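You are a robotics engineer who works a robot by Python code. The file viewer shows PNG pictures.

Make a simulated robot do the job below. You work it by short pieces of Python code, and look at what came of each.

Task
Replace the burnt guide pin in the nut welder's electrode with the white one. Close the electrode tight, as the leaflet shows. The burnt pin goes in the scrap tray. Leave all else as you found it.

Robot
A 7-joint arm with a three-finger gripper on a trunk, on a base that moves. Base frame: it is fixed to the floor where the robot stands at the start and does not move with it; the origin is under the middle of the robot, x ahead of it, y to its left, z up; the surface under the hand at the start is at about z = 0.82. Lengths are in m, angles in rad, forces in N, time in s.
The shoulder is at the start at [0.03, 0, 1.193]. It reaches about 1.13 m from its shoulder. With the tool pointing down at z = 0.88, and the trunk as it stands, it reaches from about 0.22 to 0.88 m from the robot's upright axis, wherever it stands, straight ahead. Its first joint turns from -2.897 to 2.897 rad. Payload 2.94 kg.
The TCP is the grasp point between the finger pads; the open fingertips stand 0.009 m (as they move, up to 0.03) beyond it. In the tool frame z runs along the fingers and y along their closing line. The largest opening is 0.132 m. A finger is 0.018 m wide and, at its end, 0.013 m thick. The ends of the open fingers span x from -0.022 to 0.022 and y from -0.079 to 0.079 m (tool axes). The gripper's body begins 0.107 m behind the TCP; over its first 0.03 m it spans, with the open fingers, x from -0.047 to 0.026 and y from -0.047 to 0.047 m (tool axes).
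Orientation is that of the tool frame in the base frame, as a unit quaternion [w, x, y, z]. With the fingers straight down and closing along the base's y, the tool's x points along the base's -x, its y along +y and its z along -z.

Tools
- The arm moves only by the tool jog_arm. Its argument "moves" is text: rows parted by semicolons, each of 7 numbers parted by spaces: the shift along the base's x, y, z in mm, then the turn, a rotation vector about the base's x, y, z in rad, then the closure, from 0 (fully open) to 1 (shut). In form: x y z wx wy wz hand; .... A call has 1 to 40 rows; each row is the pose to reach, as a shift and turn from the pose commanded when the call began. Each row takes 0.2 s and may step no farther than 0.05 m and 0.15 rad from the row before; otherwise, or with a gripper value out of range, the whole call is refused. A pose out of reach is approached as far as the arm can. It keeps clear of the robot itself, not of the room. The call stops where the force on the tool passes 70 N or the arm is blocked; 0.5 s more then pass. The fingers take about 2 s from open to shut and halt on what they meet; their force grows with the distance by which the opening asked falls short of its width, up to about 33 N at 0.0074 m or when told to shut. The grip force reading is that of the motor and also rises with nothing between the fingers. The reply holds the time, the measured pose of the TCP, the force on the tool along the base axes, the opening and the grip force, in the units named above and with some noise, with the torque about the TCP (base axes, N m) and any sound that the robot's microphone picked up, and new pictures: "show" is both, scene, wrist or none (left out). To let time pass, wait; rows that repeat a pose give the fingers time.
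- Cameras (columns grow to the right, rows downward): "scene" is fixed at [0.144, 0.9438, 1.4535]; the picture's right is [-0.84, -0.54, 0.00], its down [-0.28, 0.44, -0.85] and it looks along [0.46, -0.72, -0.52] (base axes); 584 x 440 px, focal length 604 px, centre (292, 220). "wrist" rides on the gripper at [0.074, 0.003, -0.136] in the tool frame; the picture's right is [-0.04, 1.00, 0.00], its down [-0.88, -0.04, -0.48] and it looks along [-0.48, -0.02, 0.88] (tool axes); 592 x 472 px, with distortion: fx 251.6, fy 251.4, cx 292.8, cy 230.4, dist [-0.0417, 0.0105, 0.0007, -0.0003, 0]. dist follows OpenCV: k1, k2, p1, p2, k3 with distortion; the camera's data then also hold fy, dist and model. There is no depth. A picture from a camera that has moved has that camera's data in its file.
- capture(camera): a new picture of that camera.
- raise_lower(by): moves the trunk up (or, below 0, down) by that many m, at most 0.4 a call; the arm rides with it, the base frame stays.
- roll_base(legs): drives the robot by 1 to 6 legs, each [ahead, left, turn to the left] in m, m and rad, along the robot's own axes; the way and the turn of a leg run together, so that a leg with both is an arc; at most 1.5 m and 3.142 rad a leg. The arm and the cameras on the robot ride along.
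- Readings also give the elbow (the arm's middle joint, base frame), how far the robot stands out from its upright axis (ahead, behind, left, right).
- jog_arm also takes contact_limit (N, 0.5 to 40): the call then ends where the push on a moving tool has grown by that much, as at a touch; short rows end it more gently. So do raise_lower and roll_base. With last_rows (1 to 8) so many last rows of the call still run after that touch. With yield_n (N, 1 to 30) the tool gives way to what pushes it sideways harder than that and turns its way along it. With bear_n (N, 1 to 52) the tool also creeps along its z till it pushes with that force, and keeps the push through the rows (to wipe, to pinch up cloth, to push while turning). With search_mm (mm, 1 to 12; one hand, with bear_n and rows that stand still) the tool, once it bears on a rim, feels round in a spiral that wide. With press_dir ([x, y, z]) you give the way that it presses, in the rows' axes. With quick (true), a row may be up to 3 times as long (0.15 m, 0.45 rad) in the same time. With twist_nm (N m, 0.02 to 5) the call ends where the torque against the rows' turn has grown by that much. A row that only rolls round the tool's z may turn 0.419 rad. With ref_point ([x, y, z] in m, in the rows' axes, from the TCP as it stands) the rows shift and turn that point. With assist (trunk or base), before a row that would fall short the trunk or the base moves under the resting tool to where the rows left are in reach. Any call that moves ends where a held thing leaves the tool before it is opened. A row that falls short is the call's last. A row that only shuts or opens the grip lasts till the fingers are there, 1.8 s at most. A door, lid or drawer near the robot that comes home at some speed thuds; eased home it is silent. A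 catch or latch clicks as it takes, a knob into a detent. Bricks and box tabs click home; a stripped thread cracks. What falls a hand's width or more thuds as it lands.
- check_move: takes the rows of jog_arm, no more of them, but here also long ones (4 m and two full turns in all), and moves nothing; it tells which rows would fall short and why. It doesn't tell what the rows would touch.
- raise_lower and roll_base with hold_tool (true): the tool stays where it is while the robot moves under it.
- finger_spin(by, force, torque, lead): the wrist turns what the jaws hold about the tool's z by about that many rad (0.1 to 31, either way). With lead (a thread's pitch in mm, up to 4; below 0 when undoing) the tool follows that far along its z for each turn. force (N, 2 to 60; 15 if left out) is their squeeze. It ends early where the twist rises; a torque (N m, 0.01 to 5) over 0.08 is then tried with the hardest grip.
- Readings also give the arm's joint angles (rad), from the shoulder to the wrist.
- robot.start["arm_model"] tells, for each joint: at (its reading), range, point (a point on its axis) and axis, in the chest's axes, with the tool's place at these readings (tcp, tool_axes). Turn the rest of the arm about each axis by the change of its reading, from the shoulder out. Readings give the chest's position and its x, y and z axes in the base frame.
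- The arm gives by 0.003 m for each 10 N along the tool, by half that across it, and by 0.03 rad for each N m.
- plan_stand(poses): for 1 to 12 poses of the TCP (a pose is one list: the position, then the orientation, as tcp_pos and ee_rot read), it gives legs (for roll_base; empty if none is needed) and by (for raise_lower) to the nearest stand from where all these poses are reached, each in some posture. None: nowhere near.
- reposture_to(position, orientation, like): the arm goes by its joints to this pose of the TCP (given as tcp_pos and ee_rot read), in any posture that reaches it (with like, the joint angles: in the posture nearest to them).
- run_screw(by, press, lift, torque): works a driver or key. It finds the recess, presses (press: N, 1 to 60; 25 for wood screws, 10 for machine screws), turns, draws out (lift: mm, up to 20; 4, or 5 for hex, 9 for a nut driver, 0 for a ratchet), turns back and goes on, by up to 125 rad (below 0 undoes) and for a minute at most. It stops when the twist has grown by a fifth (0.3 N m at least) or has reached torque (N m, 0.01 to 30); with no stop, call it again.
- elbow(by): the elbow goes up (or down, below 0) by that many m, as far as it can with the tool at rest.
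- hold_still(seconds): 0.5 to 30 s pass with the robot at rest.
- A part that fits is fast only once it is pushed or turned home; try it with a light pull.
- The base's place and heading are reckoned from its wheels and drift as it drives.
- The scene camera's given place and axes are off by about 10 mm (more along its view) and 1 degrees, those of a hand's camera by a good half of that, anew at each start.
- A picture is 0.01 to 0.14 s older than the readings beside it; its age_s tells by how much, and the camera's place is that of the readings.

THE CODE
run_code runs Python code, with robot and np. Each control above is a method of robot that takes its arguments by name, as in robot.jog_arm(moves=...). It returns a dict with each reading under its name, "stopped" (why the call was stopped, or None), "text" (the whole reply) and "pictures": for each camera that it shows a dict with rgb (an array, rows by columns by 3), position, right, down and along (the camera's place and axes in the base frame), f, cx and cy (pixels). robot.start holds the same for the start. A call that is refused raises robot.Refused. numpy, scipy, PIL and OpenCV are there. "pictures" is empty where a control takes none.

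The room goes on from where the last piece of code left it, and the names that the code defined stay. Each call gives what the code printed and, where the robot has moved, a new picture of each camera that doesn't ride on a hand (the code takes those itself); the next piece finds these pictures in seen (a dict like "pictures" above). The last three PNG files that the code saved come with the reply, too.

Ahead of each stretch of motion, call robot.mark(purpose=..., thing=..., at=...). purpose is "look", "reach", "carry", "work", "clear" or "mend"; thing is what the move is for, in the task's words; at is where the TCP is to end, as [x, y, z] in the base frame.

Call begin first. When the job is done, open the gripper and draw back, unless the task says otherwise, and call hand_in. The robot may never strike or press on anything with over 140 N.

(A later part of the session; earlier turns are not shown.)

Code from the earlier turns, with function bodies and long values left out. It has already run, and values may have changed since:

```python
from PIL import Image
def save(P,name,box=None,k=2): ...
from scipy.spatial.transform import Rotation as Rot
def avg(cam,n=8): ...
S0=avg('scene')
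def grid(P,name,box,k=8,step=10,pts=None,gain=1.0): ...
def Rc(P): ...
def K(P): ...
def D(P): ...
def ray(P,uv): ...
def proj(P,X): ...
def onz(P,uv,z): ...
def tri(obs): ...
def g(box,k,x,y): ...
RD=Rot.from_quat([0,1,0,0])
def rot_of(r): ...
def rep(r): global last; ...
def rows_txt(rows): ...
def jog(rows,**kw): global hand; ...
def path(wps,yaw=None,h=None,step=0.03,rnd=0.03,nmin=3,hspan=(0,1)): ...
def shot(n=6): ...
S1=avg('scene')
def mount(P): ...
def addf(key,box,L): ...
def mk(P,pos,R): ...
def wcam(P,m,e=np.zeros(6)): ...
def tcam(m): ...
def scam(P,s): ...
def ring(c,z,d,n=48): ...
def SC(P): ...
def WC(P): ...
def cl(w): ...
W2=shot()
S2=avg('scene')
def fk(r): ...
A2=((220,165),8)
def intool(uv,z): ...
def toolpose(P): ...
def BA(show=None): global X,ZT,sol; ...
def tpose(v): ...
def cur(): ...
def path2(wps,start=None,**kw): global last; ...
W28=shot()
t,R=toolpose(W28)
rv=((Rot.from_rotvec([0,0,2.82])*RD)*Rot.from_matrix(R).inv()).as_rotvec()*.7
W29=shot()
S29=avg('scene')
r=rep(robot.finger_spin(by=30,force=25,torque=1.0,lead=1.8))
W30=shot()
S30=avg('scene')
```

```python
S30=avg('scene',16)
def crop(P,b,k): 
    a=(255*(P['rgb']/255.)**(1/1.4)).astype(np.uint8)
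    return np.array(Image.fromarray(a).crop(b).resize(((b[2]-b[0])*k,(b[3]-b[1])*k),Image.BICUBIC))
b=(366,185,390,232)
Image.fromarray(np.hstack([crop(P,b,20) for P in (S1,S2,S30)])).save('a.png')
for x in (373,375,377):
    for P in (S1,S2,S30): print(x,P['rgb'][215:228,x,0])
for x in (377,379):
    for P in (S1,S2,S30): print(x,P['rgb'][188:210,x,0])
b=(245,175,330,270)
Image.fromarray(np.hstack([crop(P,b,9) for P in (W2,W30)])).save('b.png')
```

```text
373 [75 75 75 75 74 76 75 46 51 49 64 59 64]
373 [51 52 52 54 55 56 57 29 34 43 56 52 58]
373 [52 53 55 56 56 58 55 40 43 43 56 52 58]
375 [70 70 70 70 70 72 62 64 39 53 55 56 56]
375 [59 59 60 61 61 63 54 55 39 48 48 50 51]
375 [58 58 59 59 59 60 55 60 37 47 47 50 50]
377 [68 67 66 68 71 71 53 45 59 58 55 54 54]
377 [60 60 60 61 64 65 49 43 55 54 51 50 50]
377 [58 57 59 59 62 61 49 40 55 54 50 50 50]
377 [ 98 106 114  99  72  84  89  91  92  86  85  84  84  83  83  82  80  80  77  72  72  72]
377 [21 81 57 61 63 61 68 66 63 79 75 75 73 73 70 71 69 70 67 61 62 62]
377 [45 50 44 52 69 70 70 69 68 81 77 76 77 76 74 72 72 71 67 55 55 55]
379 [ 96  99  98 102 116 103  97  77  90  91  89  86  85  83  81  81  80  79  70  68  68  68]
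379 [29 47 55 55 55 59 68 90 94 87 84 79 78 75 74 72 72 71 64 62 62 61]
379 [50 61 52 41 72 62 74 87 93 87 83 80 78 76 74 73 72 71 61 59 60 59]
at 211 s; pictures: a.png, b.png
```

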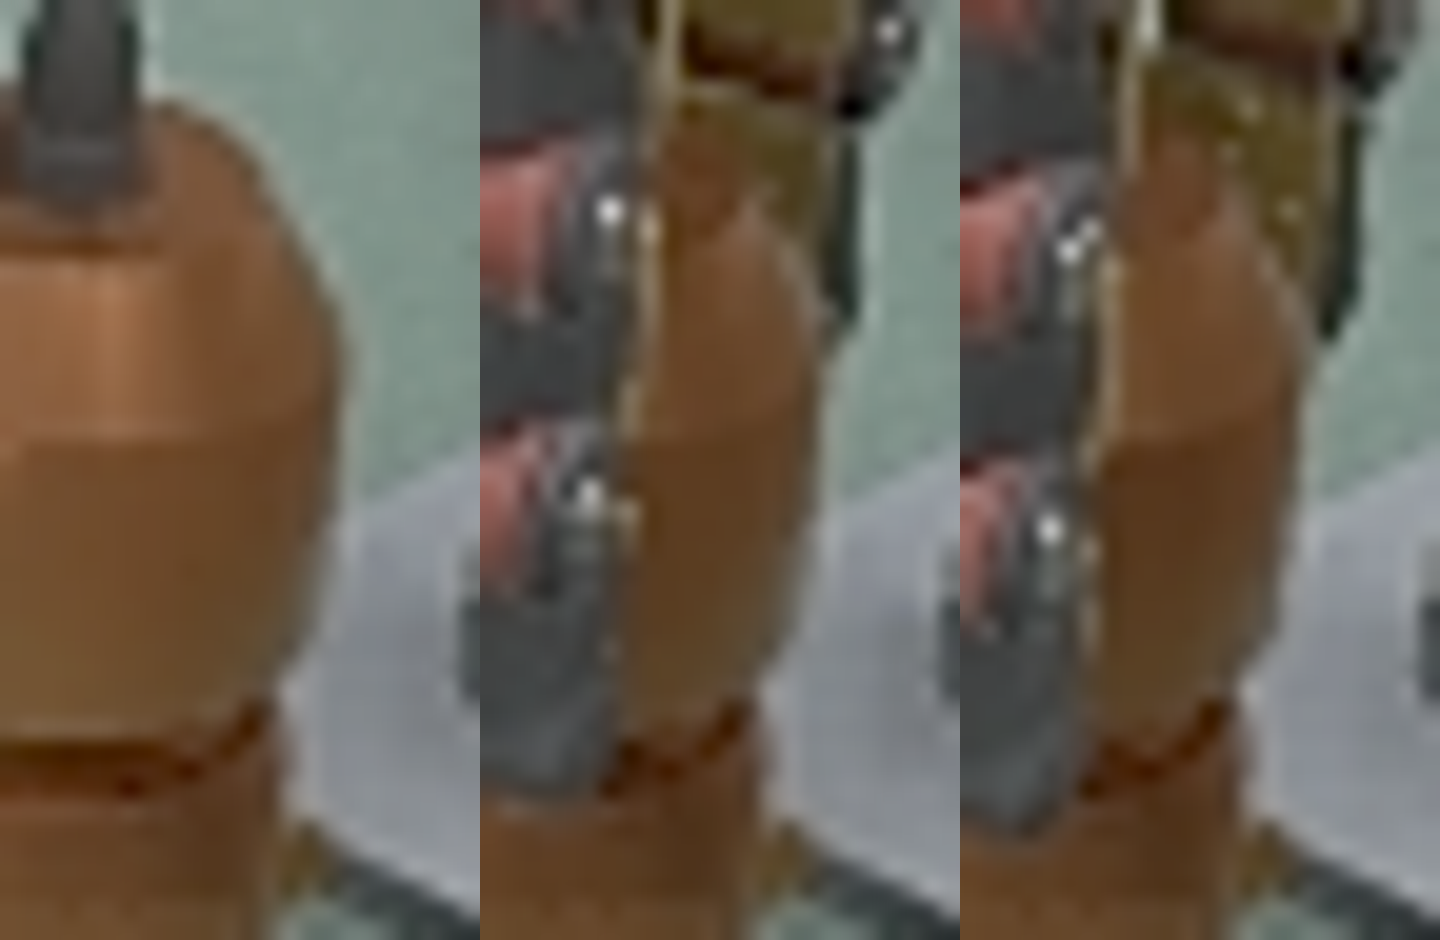

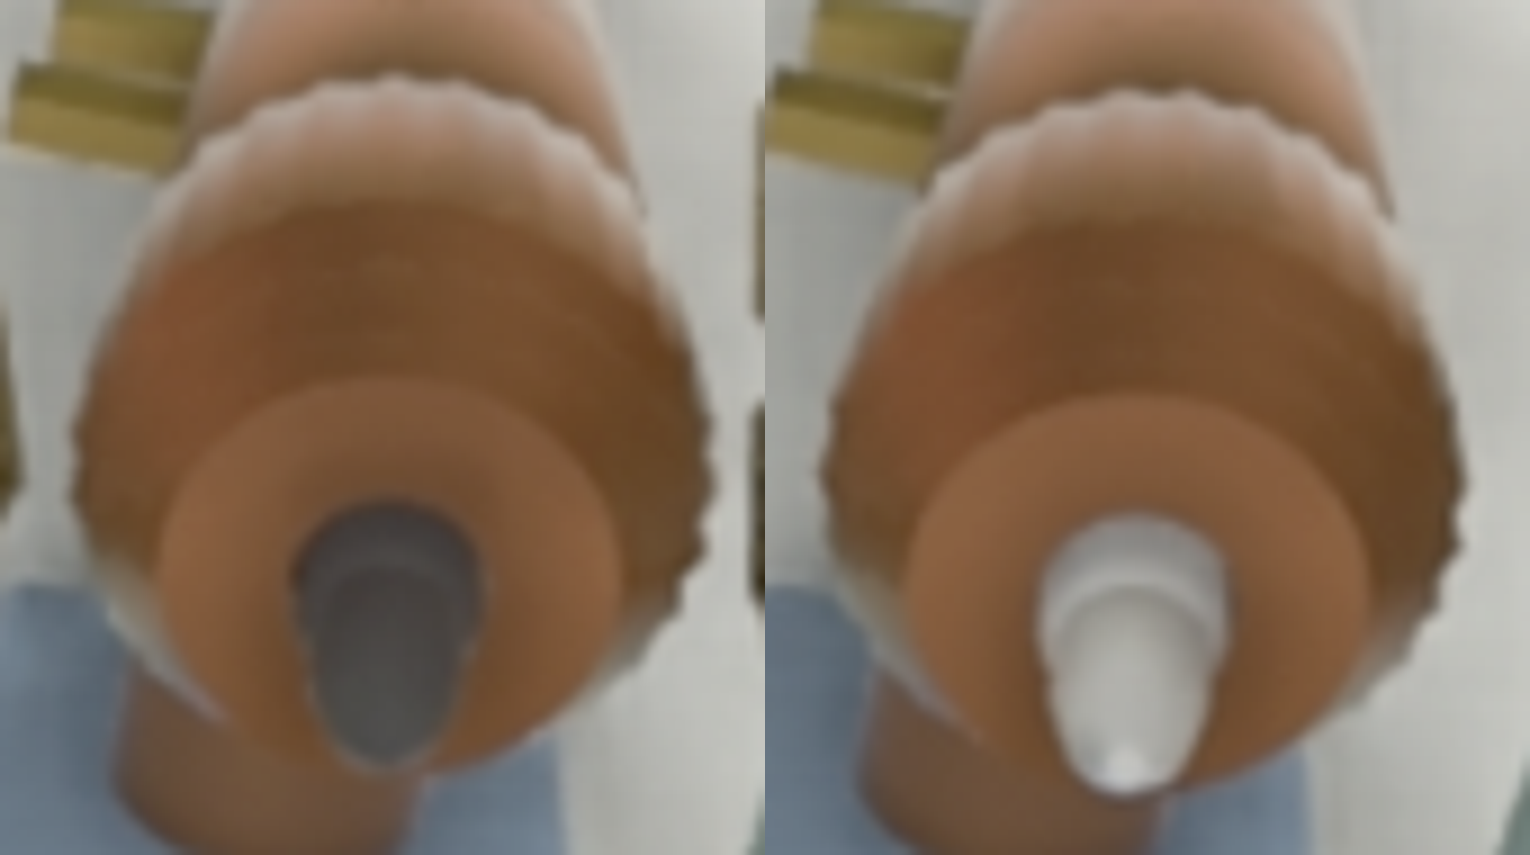

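```python
t,R=toolpose(W30); p=intool(g(*A2,533,612),t[2]-.9695); d=R@(p-[0,.0002,0]); print(p,d)
dx,dy=d[:2]*1000*.75
robot.mark(purpose='work',thing='electrode cap (final tightening)',at=[.504,.137,0.9635])
r=jog([[dx,dy,-2.5,0,0,0,cl(.058)],[dx,dy,-2.5,0,0,0,1]])
W31=shot()
r=jog([[0,0,0,0,0,-a,1] for a in (.03,.07,.11,.15,.19,.23,.28,.33,.38,.44)],twist_nm=1.2); print(r['text'])
W32=shot()
grid(W31,'a.png',(220,165,360,300),8);grid(W32,'b.png',(220,165,360,300),8)
```

```text
[-0.0023  0.0001 -0.0035] [ 0.0023 -0.      0.0035]
t 212.6 p [0.5027, 0.137, 0.9653] rv [ 0.    -0.004  0.018] F [-0.5, -2.1, 1.9] M [0.01, 0.0, -0.03] w 0.0478 ff 32.4 j7 0.269 stop None
t 215.1 p [0.5028, 0.137, 0.9635] rv [ 0.    -0.002 -0.397] F [-2.3, 1.5, 1.8] M [0.08, 0.04, 0.68] w 0.0474 ff 31.3 j7 0.681 stop None
time_s: 215.1
tcp_pos: [0.5028, 0.137, 0.9635]
ee_rot: [0.001, 0.197, 0.98, 0.0]
contact_force: [-2.3, 1.5, 1.8]
moment: [0.08, 0.04, 0.68]
grip_width: 0.0474
finger_force: 31.3
joint angles: [-0.283, 0.124, 0.644, 1.756, -0.002, 0.611, 0.681]
elbow: [0.2332, 0.0616, 1.5475]
joints allow a turn about the tool's z of: [2.269, -3.665]
trunk travel left (down, up): [-0.257, 0.283]
robot x, y, heading: [-0.0014, -0.0007, -0.004]
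stands out: [0.563, 0.27, 0.278, 0.27]
chest position: [0.0034, 0.0015, 1.1913]
chest axes: [[1.0, 0.0, -0.0036], [0.0, 1.0, -0.0022], [0.0036, 0.0022, 1.0]]
at 215 s; pictures: scene, a.png, b.png
```

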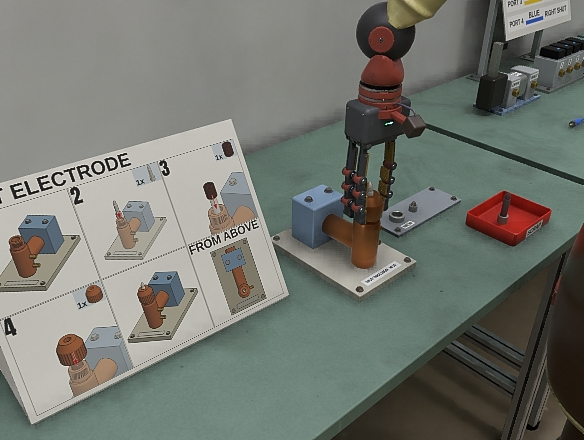

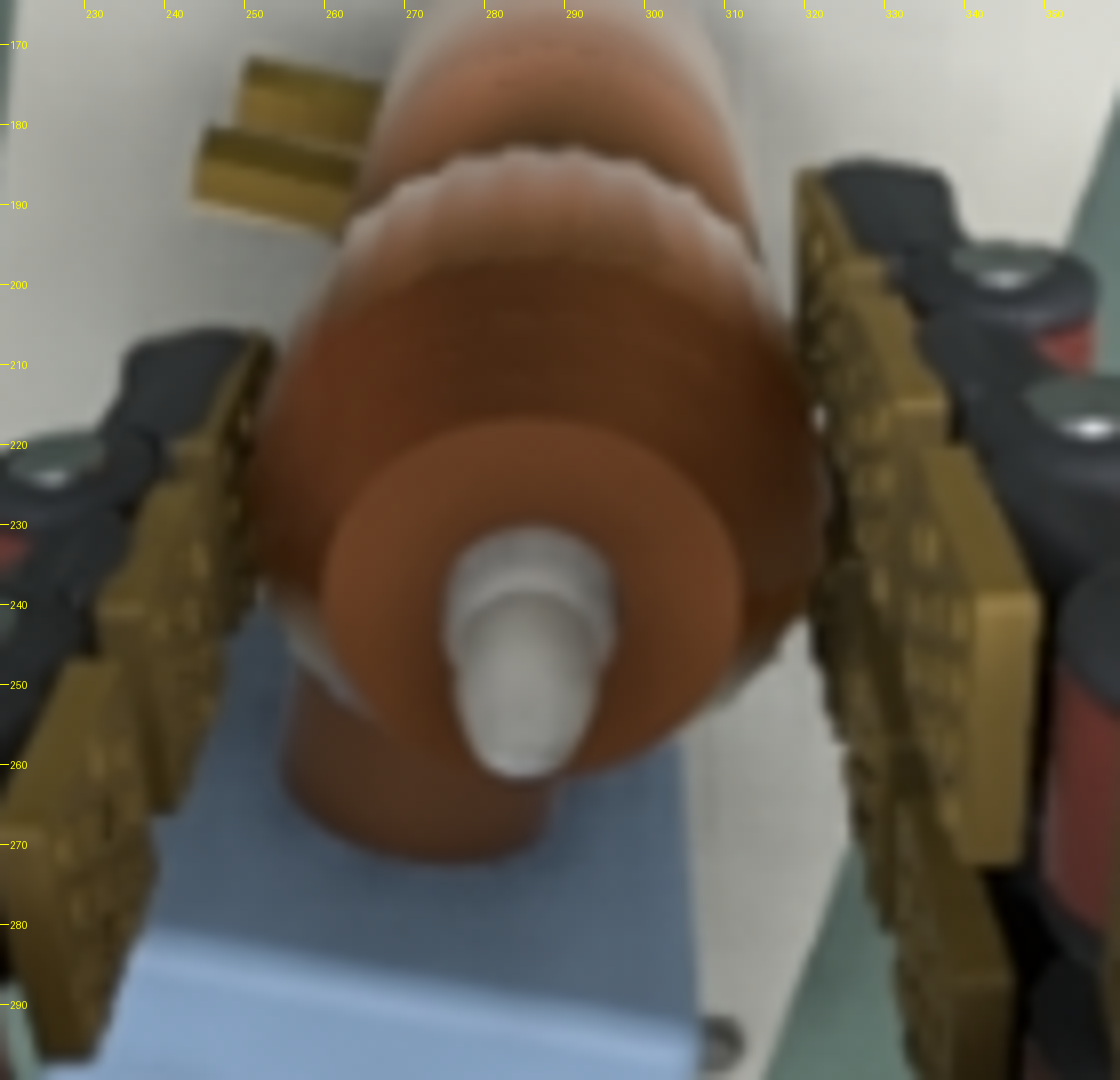

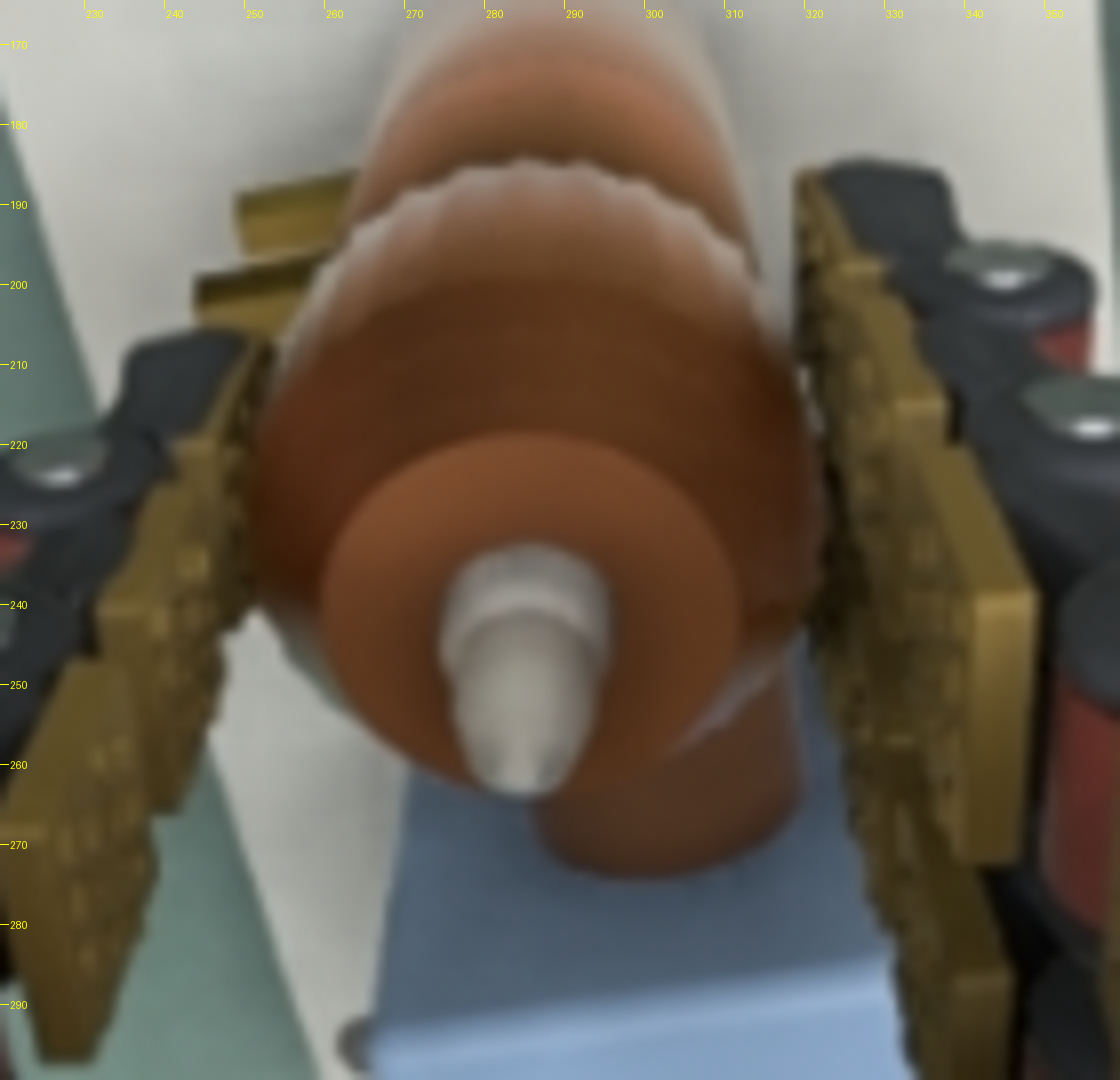

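```python
robot.mark(purpose='clear',thing='electrode cap',at=[.49,.125,1.11])
jog([[0,0,0,0,0,0,cl(.07)]])
t0=cur()[0]
jog(path2([[*t0[:2],1.07],[.49,.125,1.11]],h=0.0,step=.035,hspan=(.1,1)))
W33=shot(); S33=avg('scene',16)
b=(348,176,388,232)
Image.fromarray(np.hstack([crop(P,b,16) for P in (S0,S33)])).save('a.png')
save(W33,'b.png')
df=np.abs(S33['rgb'].astype(int)-S0['rgb']).max(2); Image.fromarray(np.clip(df*4,0,255).astype(np.uint8)).resize((1168,880)).save('c.png')
```

```text
t 216.0 p [0.5027, 0.1376, 0.9636] rv [-0.002 -0.004 -0.421] F [-0.5, 1.0, 0.0] M [0.05, -0.01, -0.01] w 0.0695 ff 0.0 j7 0.707 stop None
t 217.9 p [0.4898, 0.1262, 1.1095] rv [-0.002 -0.01  -0.421] F [-0.2, -0.5, 0.4] M [-0.01, -0.01, -0.02] w 0.1314 ff 0.1 j7 0.691 stop None
at 218 s; pictures: scene, a.png, b.png, c.png
```

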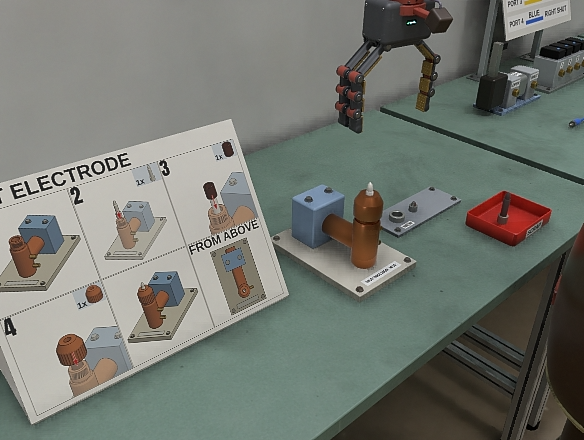

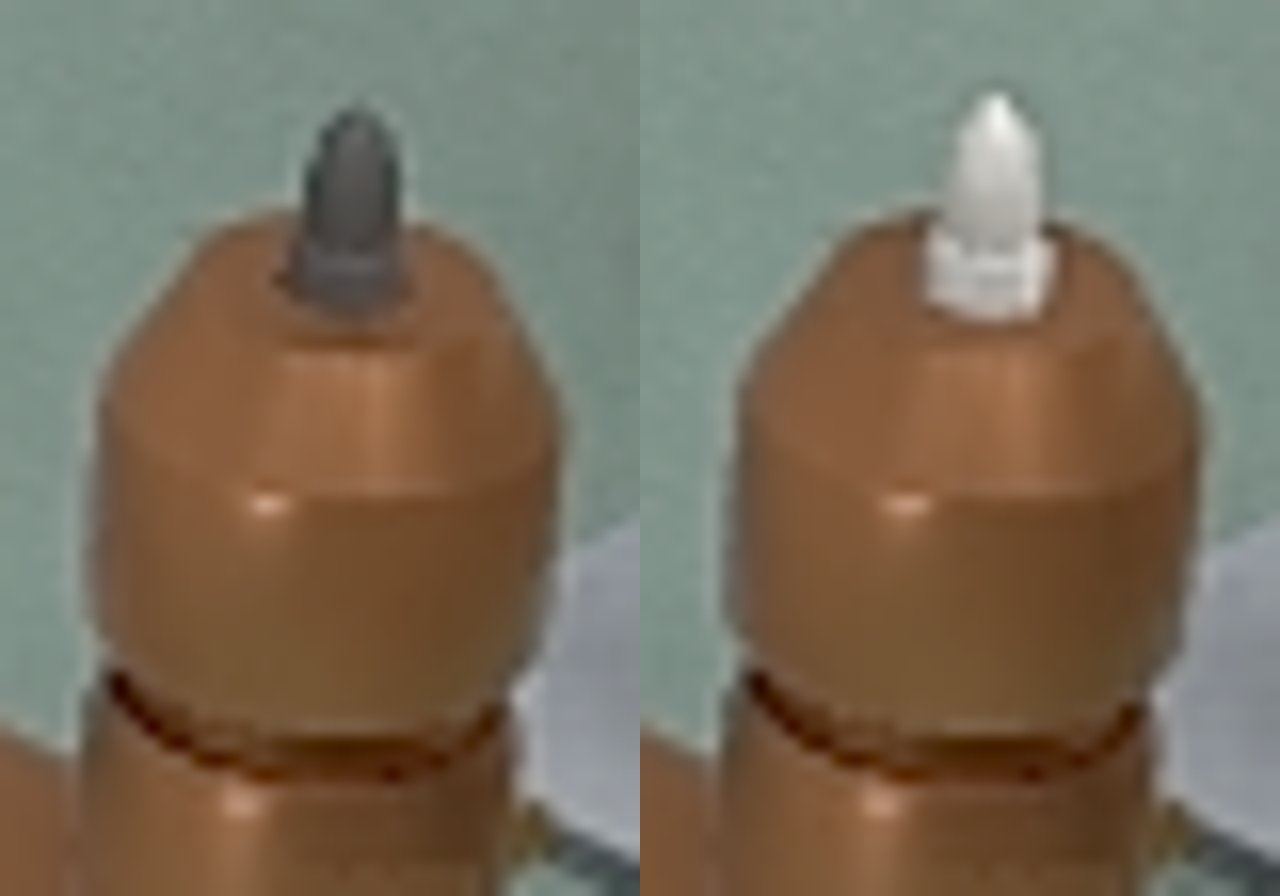

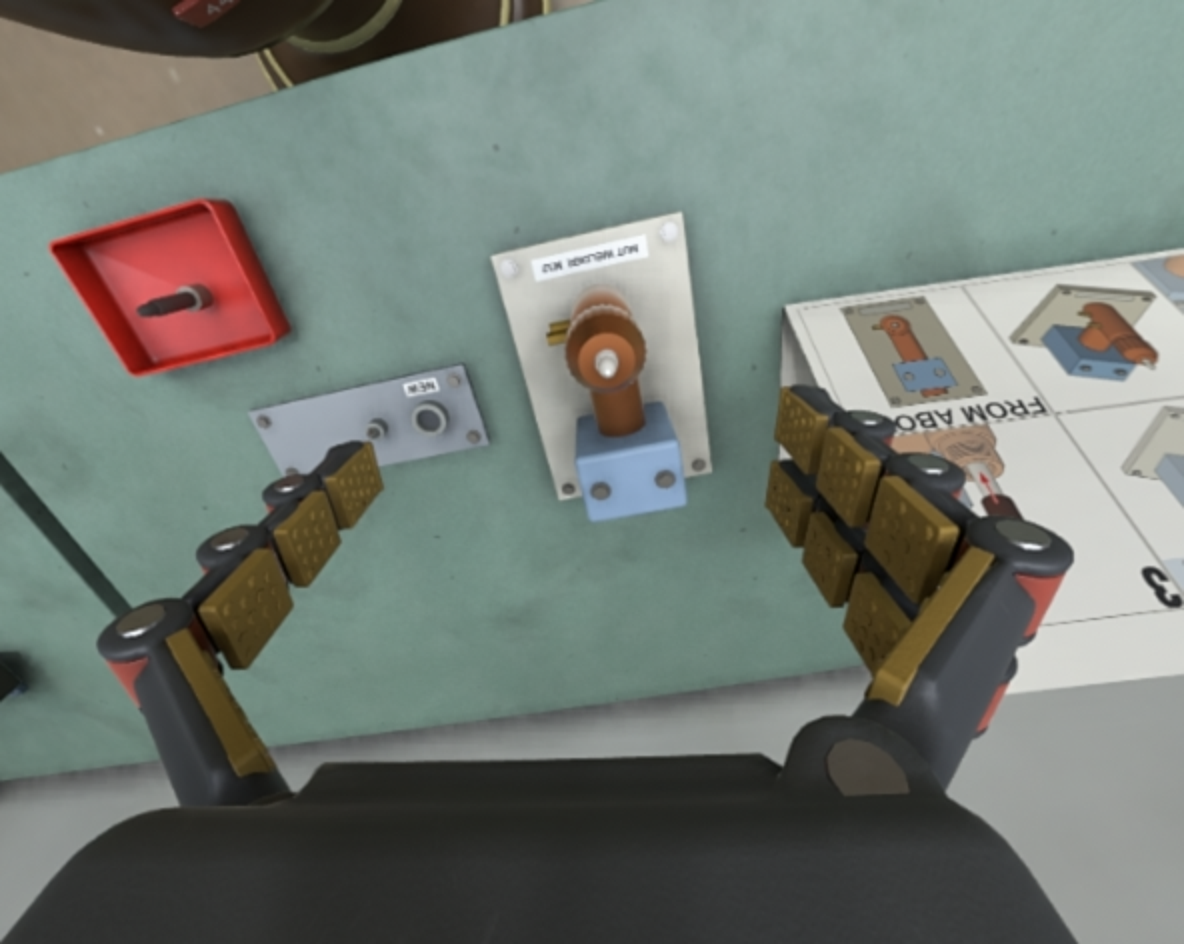

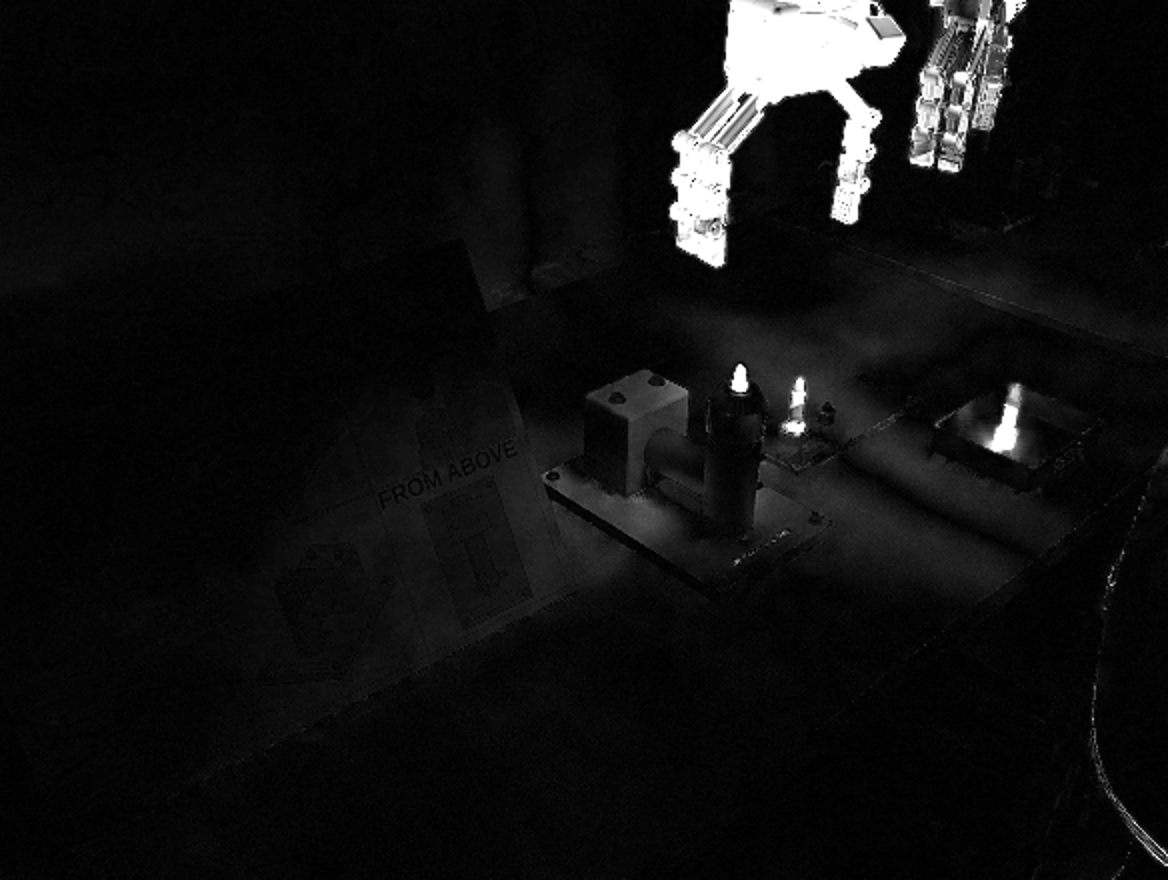

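Request:
hand_in()

```text
Handed in.
```

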